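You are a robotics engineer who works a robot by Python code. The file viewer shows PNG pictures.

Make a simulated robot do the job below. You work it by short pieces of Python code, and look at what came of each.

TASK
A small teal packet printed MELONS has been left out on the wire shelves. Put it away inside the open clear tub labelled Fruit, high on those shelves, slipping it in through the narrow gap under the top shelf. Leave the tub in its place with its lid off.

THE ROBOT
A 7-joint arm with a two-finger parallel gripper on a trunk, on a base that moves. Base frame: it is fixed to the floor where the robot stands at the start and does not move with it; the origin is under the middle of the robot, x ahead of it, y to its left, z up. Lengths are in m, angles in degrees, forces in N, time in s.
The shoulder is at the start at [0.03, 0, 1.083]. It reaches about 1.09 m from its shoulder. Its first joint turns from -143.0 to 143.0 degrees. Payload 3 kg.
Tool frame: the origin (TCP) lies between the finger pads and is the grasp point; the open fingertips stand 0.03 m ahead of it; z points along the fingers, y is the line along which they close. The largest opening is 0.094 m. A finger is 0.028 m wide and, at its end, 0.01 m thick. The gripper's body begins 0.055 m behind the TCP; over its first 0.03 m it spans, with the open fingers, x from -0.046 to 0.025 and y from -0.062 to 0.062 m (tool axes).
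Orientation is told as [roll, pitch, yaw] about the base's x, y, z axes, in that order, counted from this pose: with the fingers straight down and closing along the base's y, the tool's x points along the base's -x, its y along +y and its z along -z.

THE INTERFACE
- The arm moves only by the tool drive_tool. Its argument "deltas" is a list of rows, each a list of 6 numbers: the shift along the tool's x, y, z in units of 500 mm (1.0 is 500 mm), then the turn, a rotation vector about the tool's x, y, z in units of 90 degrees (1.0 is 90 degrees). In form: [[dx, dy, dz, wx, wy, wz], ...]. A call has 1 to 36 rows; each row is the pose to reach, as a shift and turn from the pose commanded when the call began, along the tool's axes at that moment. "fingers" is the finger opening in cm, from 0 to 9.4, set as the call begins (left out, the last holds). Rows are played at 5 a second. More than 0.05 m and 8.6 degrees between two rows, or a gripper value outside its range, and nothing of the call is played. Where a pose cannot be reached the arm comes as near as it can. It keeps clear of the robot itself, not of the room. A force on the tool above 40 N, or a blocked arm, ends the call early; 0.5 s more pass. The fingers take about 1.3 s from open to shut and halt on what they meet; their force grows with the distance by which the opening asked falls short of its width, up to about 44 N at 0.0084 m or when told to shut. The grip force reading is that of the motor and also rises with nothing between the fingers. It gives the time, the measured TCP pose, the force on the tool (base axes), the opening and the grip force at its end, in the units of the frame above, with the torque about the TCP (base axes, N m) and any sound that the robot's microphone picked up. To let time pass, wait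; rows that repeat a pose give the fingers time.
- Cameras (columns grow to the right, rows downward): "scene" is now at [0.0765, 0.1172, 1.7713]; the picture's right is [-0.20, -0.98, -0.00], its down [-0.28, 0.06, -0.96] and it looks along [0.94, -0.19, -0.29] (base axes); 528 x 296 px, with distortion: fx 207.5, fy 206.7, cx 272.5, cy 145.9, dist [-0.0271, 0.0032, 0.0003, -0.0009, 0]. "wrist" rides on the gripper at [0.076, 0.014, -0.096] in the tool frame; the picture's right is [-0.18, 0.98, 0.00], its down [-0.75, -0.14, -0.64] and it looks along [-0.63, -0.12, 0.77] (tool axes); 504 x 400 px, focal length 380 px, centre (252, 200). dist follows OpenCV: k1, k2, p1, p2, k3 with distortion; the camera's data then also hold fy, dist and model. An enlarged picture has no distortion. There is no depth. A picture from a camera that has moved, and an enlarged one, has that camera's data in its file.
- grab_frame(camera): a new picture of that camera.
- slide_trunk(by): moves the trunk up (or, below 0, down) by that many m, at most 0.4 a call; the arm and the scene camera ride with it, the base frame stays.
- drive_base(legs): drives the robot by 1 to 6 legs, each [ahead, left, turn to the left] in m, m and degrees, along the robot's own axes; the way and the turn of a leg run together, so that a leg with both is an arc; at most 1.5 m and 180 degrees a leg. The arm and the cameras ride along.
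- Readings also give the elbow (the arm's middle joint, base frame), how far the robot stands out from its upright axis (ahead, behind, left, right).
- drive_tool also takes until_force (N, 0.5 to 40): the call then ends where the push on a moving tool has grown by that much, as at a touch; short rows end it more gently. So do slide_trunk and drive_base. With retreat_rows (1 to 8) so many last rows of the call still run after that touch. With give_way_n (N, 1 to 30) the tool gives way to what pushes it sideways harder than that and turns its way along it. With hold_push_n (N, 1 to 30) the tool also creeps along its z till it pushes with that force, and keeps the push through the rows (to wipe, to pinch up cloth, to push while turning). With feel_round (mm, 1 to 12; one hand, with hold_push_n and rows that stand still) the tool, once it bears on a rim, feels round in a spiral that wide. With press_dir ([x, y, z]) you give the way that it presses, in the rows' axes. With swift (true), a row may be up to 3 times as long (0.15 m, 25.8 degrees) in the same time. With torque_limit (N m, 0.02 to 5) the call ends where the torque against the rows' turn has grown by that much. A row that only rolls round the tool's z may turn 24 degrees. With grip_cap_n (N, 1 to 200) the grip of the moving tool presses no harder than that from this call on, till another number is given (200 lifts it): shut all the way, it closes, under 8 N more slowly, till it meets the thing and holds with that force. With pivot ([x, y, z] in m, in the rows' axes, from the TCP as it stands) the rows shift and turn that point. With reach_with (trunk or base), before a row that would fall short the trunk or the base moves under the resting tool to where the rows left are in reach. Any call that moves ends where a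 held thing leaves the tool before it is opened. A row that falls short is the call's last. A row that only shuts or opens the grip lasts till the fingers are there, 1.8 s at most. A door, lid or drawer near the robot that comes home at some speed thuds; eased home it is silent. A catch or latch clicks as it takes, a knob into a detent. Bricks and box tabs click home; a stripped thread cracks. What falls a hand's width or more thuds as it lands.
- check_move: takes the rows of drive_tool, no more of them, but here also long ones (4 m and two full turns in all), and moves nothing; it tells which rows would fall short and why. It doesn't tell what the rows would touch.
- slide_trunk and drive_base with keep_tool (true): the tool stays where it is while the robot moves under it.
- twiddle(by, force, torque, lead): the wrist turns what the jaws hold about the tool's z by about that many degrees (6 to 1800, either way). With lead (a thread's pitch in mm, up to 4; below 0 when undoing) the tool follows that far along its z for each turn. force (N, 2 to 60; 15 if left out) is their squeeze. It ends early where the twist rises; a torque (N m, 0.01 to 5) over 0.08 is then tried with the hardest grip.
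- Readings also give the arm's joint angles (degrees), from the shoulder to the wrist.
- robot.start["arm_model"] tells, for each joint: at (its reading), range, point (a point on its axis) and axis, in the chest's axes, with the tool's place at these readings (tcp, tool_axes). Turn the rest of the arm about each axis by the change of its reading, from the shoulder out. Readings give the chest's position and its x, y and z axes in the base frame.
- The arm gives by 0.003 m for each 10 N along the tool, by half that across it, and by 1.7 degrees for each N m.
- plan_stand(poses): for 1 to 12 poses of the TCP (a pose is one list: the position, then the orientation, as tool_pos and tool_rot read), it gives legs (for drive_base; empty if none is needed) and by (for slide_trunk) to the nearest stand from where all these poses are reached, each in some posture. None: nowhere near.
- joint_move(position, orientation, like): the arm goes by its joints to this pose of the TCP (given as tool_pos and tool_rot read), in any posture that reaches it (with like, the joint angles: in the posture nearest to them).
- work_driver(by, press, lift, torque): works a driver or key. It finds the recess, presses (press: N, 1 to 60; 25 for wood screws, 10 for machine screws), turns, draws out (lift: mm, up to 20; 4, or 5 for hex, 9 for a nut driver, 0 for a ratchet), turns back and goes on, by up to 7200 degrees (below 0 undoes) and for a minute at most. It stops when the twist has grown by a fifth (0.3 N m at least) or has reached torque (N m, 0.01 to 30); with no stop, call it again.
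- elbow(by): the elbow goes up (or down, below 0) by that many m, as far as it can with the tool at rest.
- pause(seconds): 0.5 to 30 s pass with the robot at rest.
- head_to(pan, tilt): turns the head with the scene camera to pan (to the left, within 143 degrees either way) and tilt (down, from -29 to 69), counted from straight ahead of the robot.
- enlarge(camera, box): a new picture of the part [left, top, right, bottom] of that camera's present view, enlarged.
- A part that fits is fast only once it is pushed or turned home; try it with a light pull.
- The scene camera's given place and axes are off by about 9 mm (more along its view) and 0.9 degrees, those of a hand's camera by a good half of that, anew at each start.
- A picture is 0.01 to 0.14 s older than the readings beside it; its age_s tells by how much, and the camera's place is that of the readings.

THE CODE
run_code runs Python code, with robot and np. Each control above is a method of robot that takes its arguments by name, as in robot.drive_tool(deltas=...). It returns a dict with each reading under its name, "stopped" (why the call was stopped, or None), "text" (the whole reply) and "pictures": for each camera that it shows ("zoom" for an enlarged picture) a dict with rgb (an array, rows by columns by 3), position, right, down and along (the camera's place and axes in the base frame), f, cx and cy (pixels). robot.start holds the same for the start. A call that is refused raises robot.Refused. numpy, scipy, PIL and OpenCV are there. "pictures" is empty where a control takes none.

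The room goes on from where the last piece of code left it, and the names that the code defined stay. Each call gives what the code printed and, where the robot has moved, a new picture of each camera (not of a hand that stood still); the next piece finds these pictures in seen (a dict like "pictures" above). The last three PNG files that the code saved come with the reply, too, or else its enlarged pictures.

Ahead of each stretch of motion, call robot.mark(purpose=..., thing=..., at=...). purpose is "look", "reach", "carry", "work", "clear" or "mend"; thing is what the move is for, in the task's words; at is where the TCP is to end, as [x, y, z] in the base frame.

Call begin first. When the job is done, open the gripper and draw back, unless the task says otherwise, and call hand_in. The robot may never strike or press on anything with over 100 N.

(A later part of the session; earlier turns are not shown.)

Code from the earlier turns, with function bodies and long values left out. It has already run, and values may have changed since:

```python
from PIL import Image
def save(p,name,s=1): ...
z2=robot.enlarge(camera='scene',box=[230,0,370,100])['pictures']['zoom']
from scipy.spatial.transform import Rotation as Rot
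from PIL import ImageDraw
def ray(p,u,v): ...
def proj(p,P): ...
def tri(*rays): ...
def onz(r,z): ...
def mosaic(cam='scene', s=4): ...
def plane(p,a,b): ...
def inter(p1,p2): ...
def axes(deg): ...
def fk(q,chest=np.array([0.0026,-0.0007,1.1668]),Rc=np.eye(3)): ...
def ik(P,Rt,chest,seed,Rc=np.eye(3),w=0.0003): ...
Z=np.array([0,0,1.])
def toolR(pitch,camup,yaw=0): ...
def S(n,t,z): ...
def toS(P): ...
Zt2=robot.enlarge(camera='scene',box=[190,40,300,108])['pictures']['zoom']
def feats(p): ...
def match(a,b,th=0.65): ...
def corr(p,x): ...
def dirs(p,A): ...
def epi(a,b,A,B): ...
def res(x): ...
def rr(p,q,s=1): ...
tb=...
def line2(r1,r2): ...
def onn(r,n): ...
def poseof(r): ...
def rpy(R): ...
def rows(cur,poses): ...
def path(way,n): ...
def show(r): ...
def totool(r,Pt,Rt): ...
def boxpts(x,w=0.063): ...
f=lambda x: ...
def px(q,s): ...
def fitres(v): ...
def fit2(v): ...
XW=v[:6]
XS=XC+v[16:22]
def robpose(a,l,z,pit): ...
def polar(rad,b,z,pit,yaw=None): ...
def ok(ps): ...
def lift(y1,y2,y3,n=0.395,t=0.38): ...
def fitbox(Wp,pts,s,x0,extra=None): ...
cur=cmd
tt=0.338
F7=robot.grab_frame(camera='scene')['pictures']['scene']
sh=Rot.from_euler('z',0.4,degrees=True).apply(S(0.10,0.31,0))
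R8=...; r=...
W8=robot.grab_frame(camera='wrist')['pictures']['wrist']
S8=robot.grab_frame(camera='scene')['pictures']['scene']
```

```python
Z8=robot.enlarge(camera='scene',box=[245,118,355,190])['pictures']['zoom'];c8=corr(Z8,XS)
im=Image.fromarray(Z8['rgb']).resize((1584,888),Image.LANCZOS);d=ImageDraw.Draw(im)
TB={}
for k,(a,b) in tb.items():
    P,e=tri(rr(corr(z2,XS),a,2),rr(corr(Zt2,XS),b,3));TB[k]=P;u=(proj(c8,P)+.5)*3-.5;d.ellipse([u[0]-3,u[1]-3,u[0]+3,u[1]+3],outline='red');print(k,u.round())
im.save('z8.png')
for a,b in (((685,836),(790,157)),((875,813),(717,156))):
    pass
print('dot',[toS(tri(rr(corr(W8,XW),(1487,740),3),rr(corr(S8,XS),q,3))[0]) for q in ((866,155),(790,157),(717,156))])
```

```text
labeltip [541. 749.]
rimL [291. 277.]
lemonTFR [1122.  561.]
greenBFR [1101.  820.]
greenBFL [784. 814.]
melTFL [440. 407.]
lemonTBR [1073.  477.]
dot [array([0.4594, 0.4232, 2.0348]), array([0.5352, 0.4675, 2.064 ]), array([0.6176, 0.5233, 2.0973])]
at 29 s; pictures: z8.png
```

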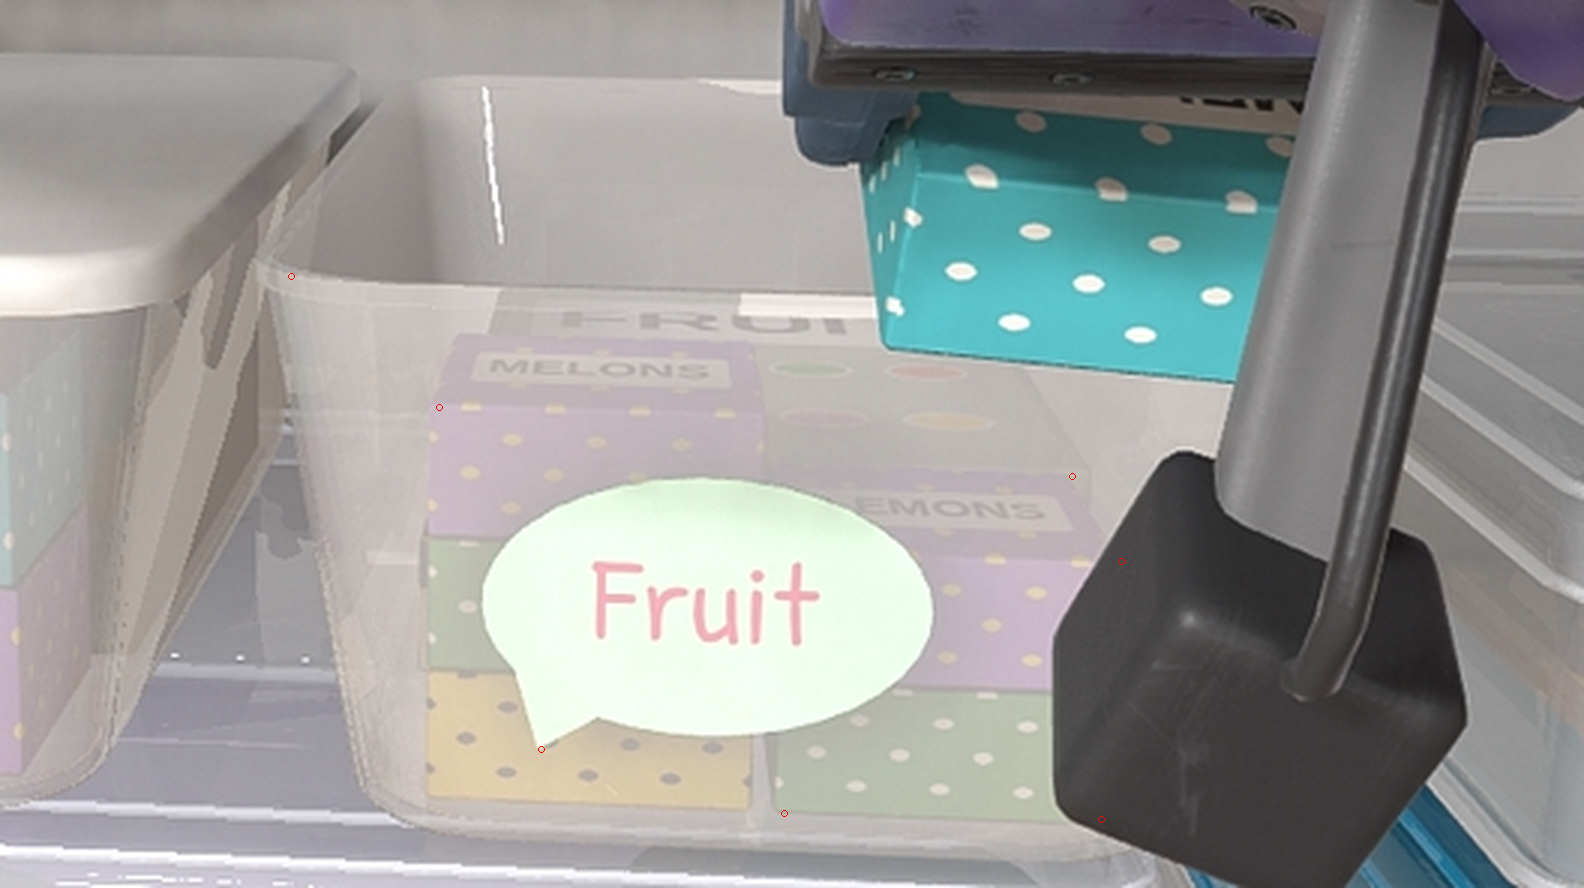

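```python
cur=poseof(R8);tt=0.339
way=[cur]+[(S(n,tt,z),toolR(pit,0)) for n,z,pit in ((.48,1.964,20),(.555,1.962,22),(.575,1.937,31),(.580,1.906,40))]
pl=path(way,17)
print(ok(pl))
PK=np.array([[0.0214,0.0287,-0.0074],[0.0256,-0.0341,-0.0051],[0.0409,0.0307,0.0097],[0.0451,-0.0321,0.0121],[0.0035,-0.0331,0.0594],[0.024,-0.033,0.036]])
HB=np.array([[-.046,0,-.055],[-.046,0,-.085],[-.014,0,.03],[.025,0,-.055],[.1,0,-.085],[.07,0,-.08]])
for p,R in pl:
    Q=np.array([toS(p+R@a) for a in np.r_[PK,HB]])[:,[0,2]]
    print(toS(p),'rim',np.linalg.norm(Q-[.529,1.898],axis=1).min().round(3),'lip',np.linalg.norm(Q-[.587,2.002],axis=1).min().round(3))
if 'every row' in ok(pl):
    robot.mark(purpose='carry',thing='MELONS packet into the Fruit tub',at=pl[-1][0].tolist())
    r=robot.drive_tool(deltas=rows(cur,pl));show(r);R9=r
    W9=robot.grab_frame(camera='wrist')['pictures']['wrist'];save(W9,'w9.png',3)
    Z9=robot.enlarge(camera='scene',box=[245,118,355,190])['pictures']['zoom'];save(Z9,'z9.png',3)
```

```text
every row is in reach
[0.4277 0.3377 1.9571] rim 0.059 lip 0.125
[0.4365 0.338  1.9589] rim 0.053 lip 0.117
[0.4476 0.3383 1.961 ] rim 0.047 lip 0.107
[0.4607 0.3386 1.9628] rim 0.043 lip 0.095
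[0.4755 0.3389 1.9639] rim 0.042 lip 0.084
[0.4922 0.3391 1.964 ] rim 0.033 lip 0.071
[0.5114 0.3392 1.9637] rim 0.029 lip 0.056
[0.5308 0.3391 1.9633] rim 0.019 lip 0.043
[0.5474 0.339  1.9626] rim 0.022 lip 0.038
[0.5588 0.339  1.9609] rim 0.028 lip 0.04
[0.5674 0.339  1.9526] rim 0.03 lip 0.051
[0.5734 0.339  1.9416] rim 0.033 lip 0.039
[0.5762 0.339  1.9325] rim 0.033 lip 0.033
[0.5782 0.339  1.9241] rim 0.031 lip 0.029
[0.5793 0.339  1.9166] rim 0.031 lip 0.028
[0.5799 0.339  1.9104] rim 0.028 lip 0.03
[0.58  0.339 1.906] rim 0.025 lip 0.032
stopped None | TCP(n,t,z) [0.5801 0.3415 1.9056] rot [-0.1, -50.2, -38.8] elbow [0.2556 0.306  1.8836] F [-0.1, -0.2, -0.5] open 0.0643 15.8 q [-62.2, -3.0, 12.0, 3.2, 78.6, -35.7, -170.7] trunk [-0.375, 0.015]
at 34 s; pictures: scene, wrist, w9.png, z9.png
```

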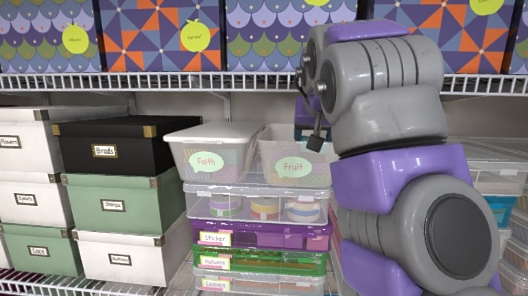

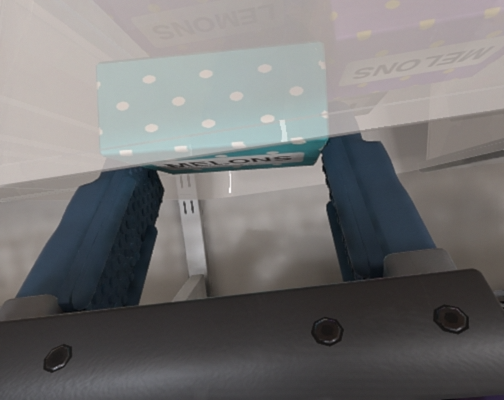

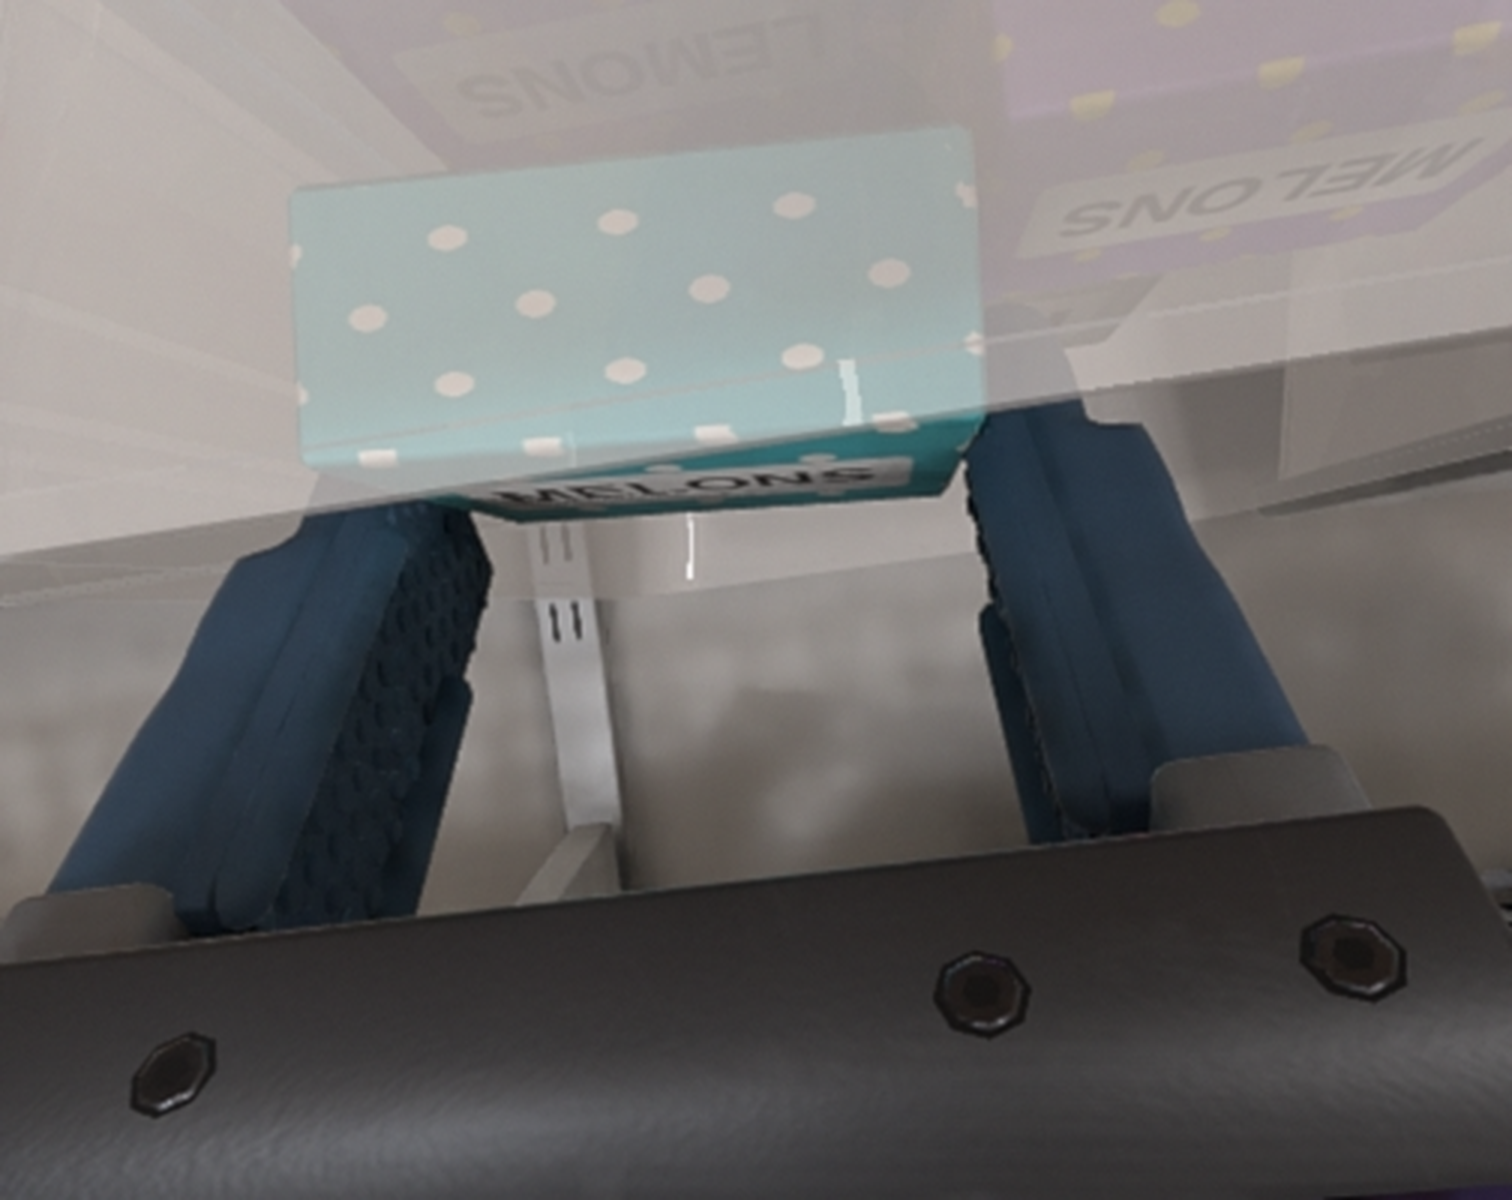

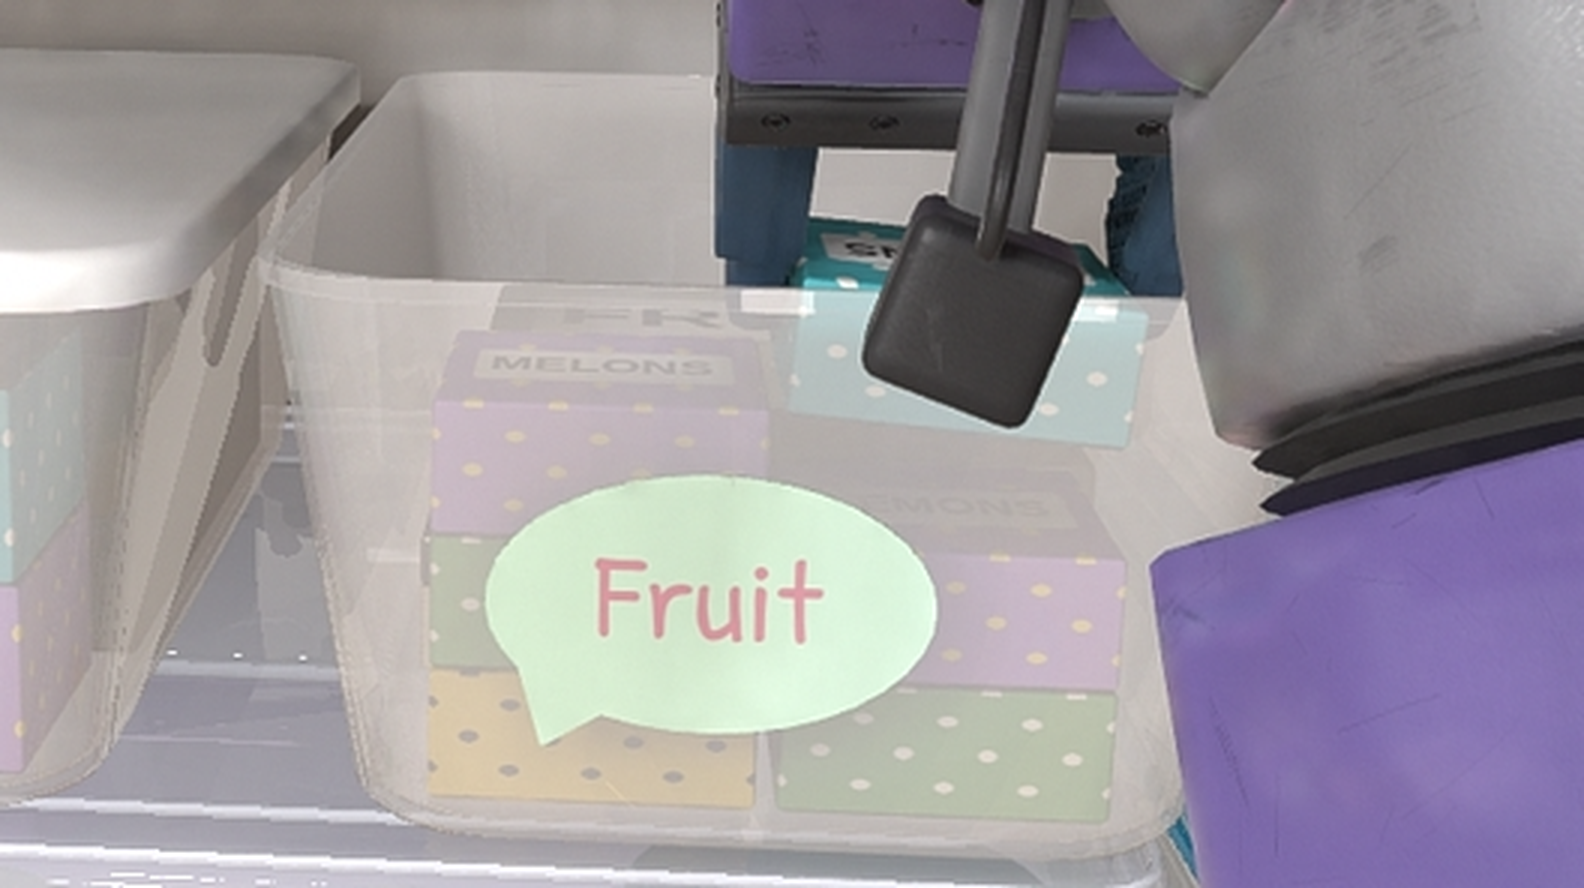

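```python
cur=poseof(R9)
end=(cur[0]-Z*0.006,cur[1])
robot.mark(purpose='carry',thing='MELONS packet into the Fruit tub',at=end[0].tolist())
r=robot.drive_tool(deltas=rows(cur,path([cur,end],2)));show(r)
if r['stopped'] is None and np.linalg.norm(poseof(r)[0]-end[0])<0.005:
    robot.mark(purpose='clear',thing='MELONS packet',at=end[0].tolist())
    r=robot.drive_tool(deltas=[[0]*6],fingers=7.5);show(r);print(r['text'])
R10=r
W10=robot.grab_frame(camera='wrist')['pictures']['wrist'];save(W10,'w10.png',2)
Z10=robot.enlarge(camera='scene',box=[245,118,355,190])['pictures']['zoom'];save(Z10,'z10.png',3)
```

```text
stopped None | TCP(n,t,z) [0.5803 0.341  1.9007] rot [-0.1, -50.2, -39.0] elbow [0.2598 0.2869 1.881 ] F [0.4, -0.4, 0.1] open 0.0643 15.5 q [-61.0, -4.4, 12.3, 5.4, 79.4, -36.0, -166.1] trunk [-0.375, 0.015]
stopped None | TCP(n,t,z) [0.5798 0.3412 1.9008] rot [0.1, -50.0, -39.0] elbow [0.2563 0.2863 1.8792] F [0.3, -0.5, -0.5] open 0.0752 0.1 q [-61.1, -4.3, 12.3, 5.3, 79.4, -36.0, -166.2] trunk [-0.375, 0.015]
time: 35.7
tool_pos: [0.6656, -0.0974, 1.9008]
tool_rot: [0.1, -50.0, -39.0]
ft_force: [0.3, -0.5, -0.5]
mean force: [0.14, -0.02, 0.07]
wrist_torque: [0.0, 0.01, 0.0]
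opening: 0.0752
gripper_force: 0.1
joint angles: [-61.1, -4.3, 12.3, 5.3, 79.4, -36.0, -166.2]
elbow: [0.3791, 0.0625, 1.8792]
joints allow a turn about the tool's z of: [340.0, -10.0]
trunk travel left (down, up): [-0.375, 0.015]
robot x, y, heading: [0.2711, 0.1797, -0.2]
stands out: [0.448, 0.287, 0.247, 0.334]
chest position: [0.2729, 0.1787, 1.3675]
chest axes: [[1.0, 0.0, -0.0009], [0.0, 1.0, 0.0007], [0.0009, -0.0007, 1.0]]
head pan, tilt: [-34.9, 11.9]
at 36 s; pictures: scene, wrist, w10.png, z10.png
```

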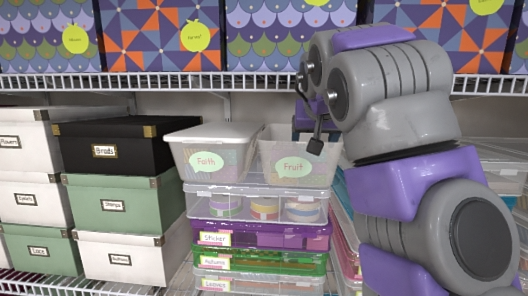

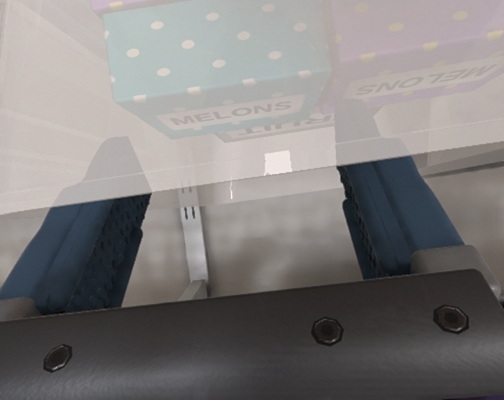

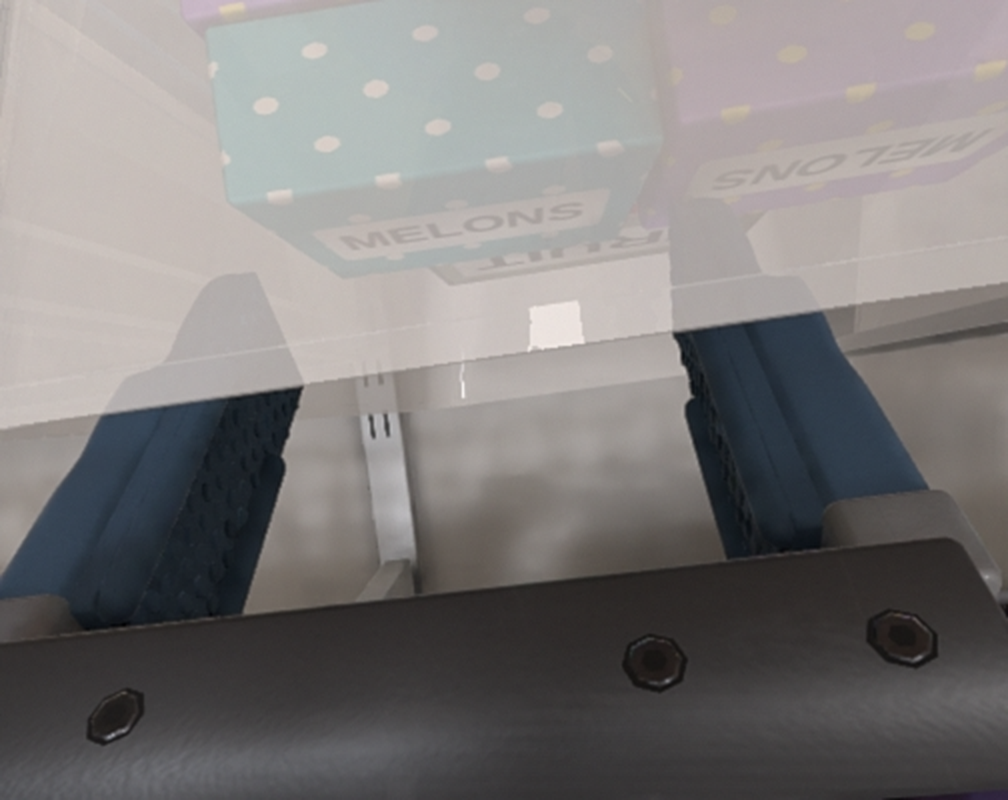

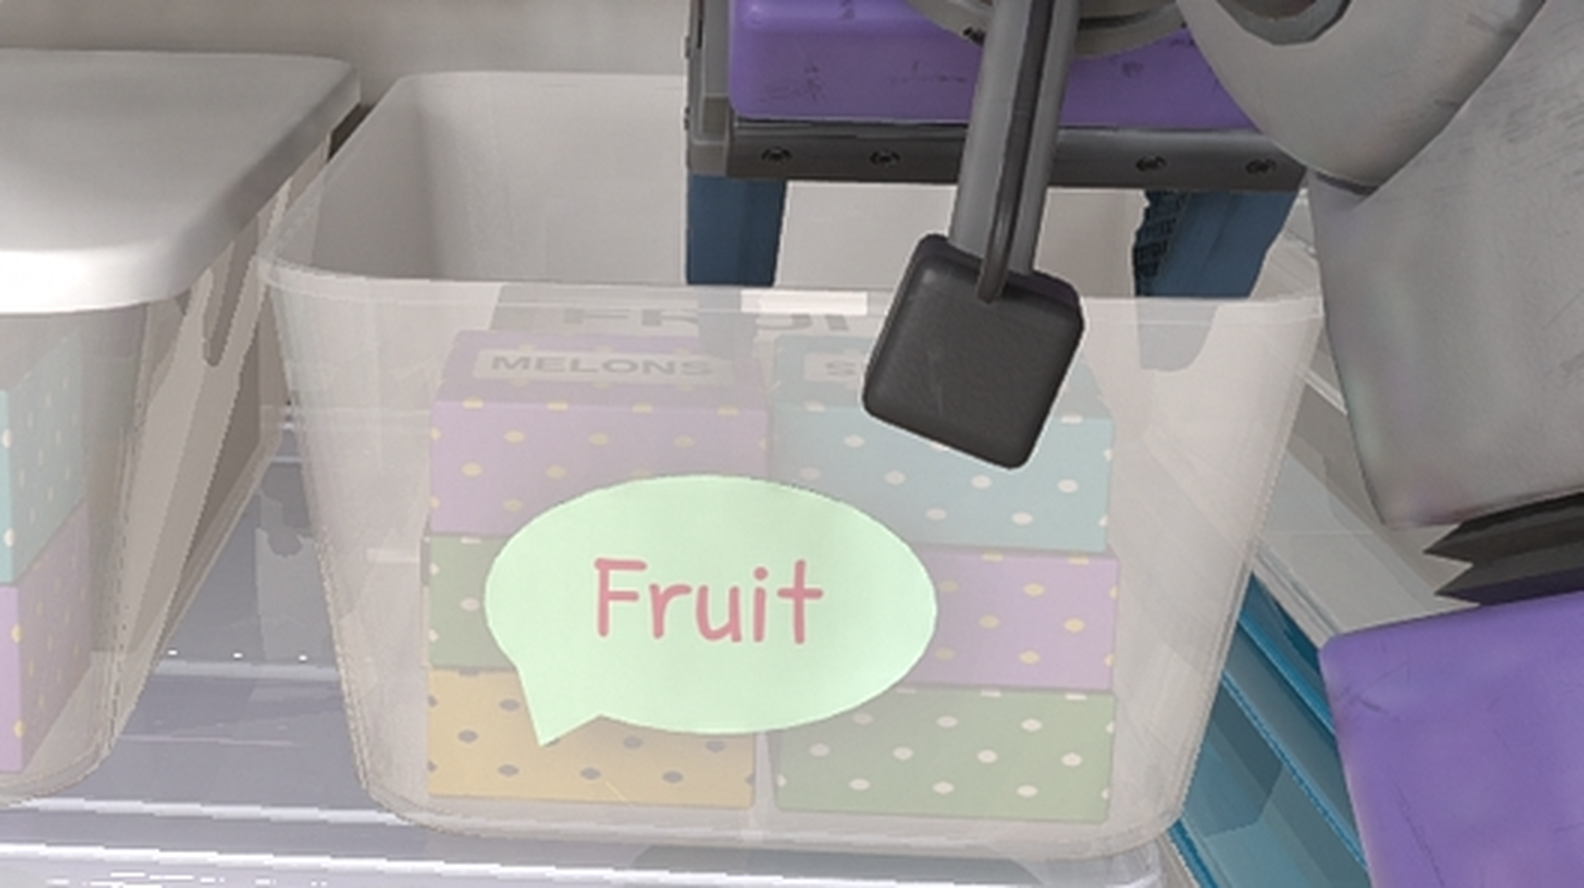

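```python
cur=poseof(R10)
for ne in (.40,.42,.44):
    way=[cur]+[(S(n,t,z),toolR(pit,0)) for n,t,z,pit in ((.565,.341,1.927,34),(.525,.340,1.952,26),(ne,.33,1.956,22))]
    pl=path(way,13);c=ok(pl);print(ne,c)
    if 'every row' in c:
        robot.mark(purpose='clear',thing='Fruit tub',at=pl[-1][0].tolist())
        r=robot.drive_tool(deltas=rows(cur,pl));show(r);break
Z11=robot.enlarge(camera='scene',box=[245,118,355,190])['pictures']['zoom'];c11=corr(Z11,XS)
im=Image.fromarray(Z11['rgb']).resize((1584,888),Image.LANCZOS);d=ImageDraw.Draw(im)
for k,P in TB.items():
    u=(proj(c11,P)+.5)*3-.5;d.ellipse([u[0]-3,u[1]-3,u[0]+3,u[1]+3],outline='red')
im.save('z11.png')
```

```text
0.4 every row is in reach
stopped None | TCP(n,t,z) [0.3982 0.3299 1.9569] rot [-0.3, -67.9, -38.5] elbow [0.1046 0.2004 1.8774] F [0.4, -0.5, -0.8] open 0.0752 0.0 q [-45.5, -10.0, -0.3, 16.0, 107.7, -35.2, -144.9] trunk [-0.375, 0.015]
at 39 s; pictures: scene, wrist, z11.png
```

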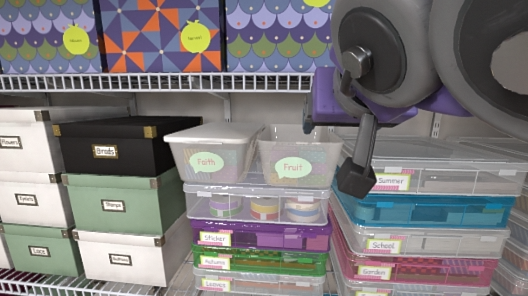

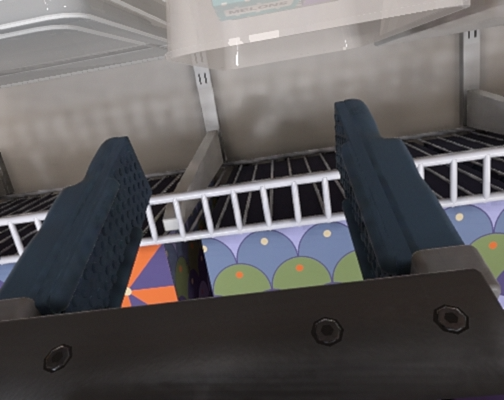

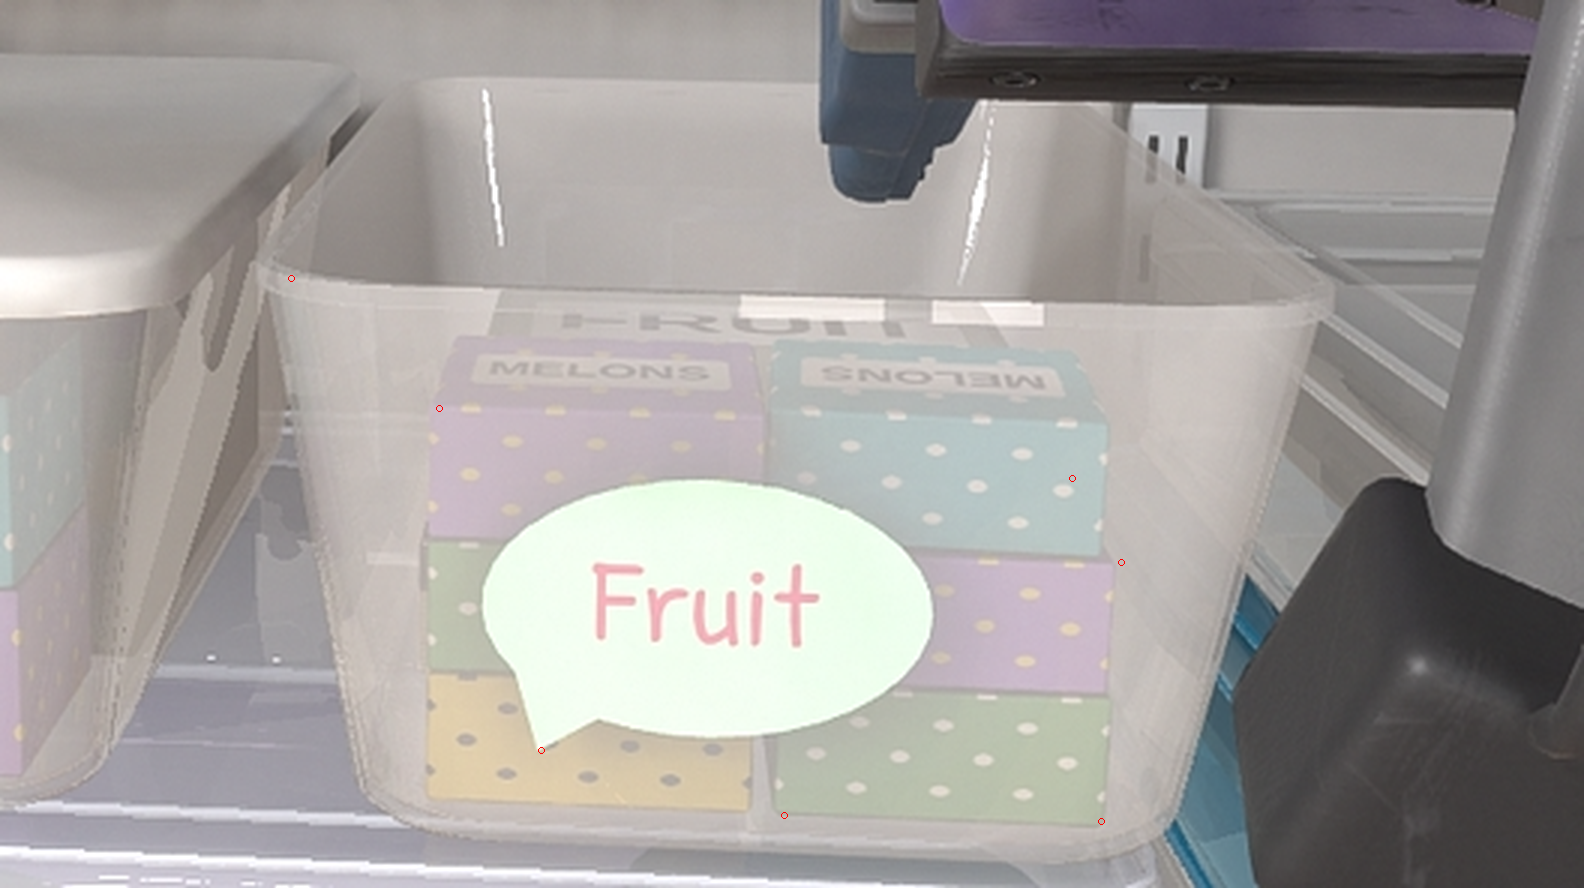

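Request:
hand_in()

```text
Handed in.
```

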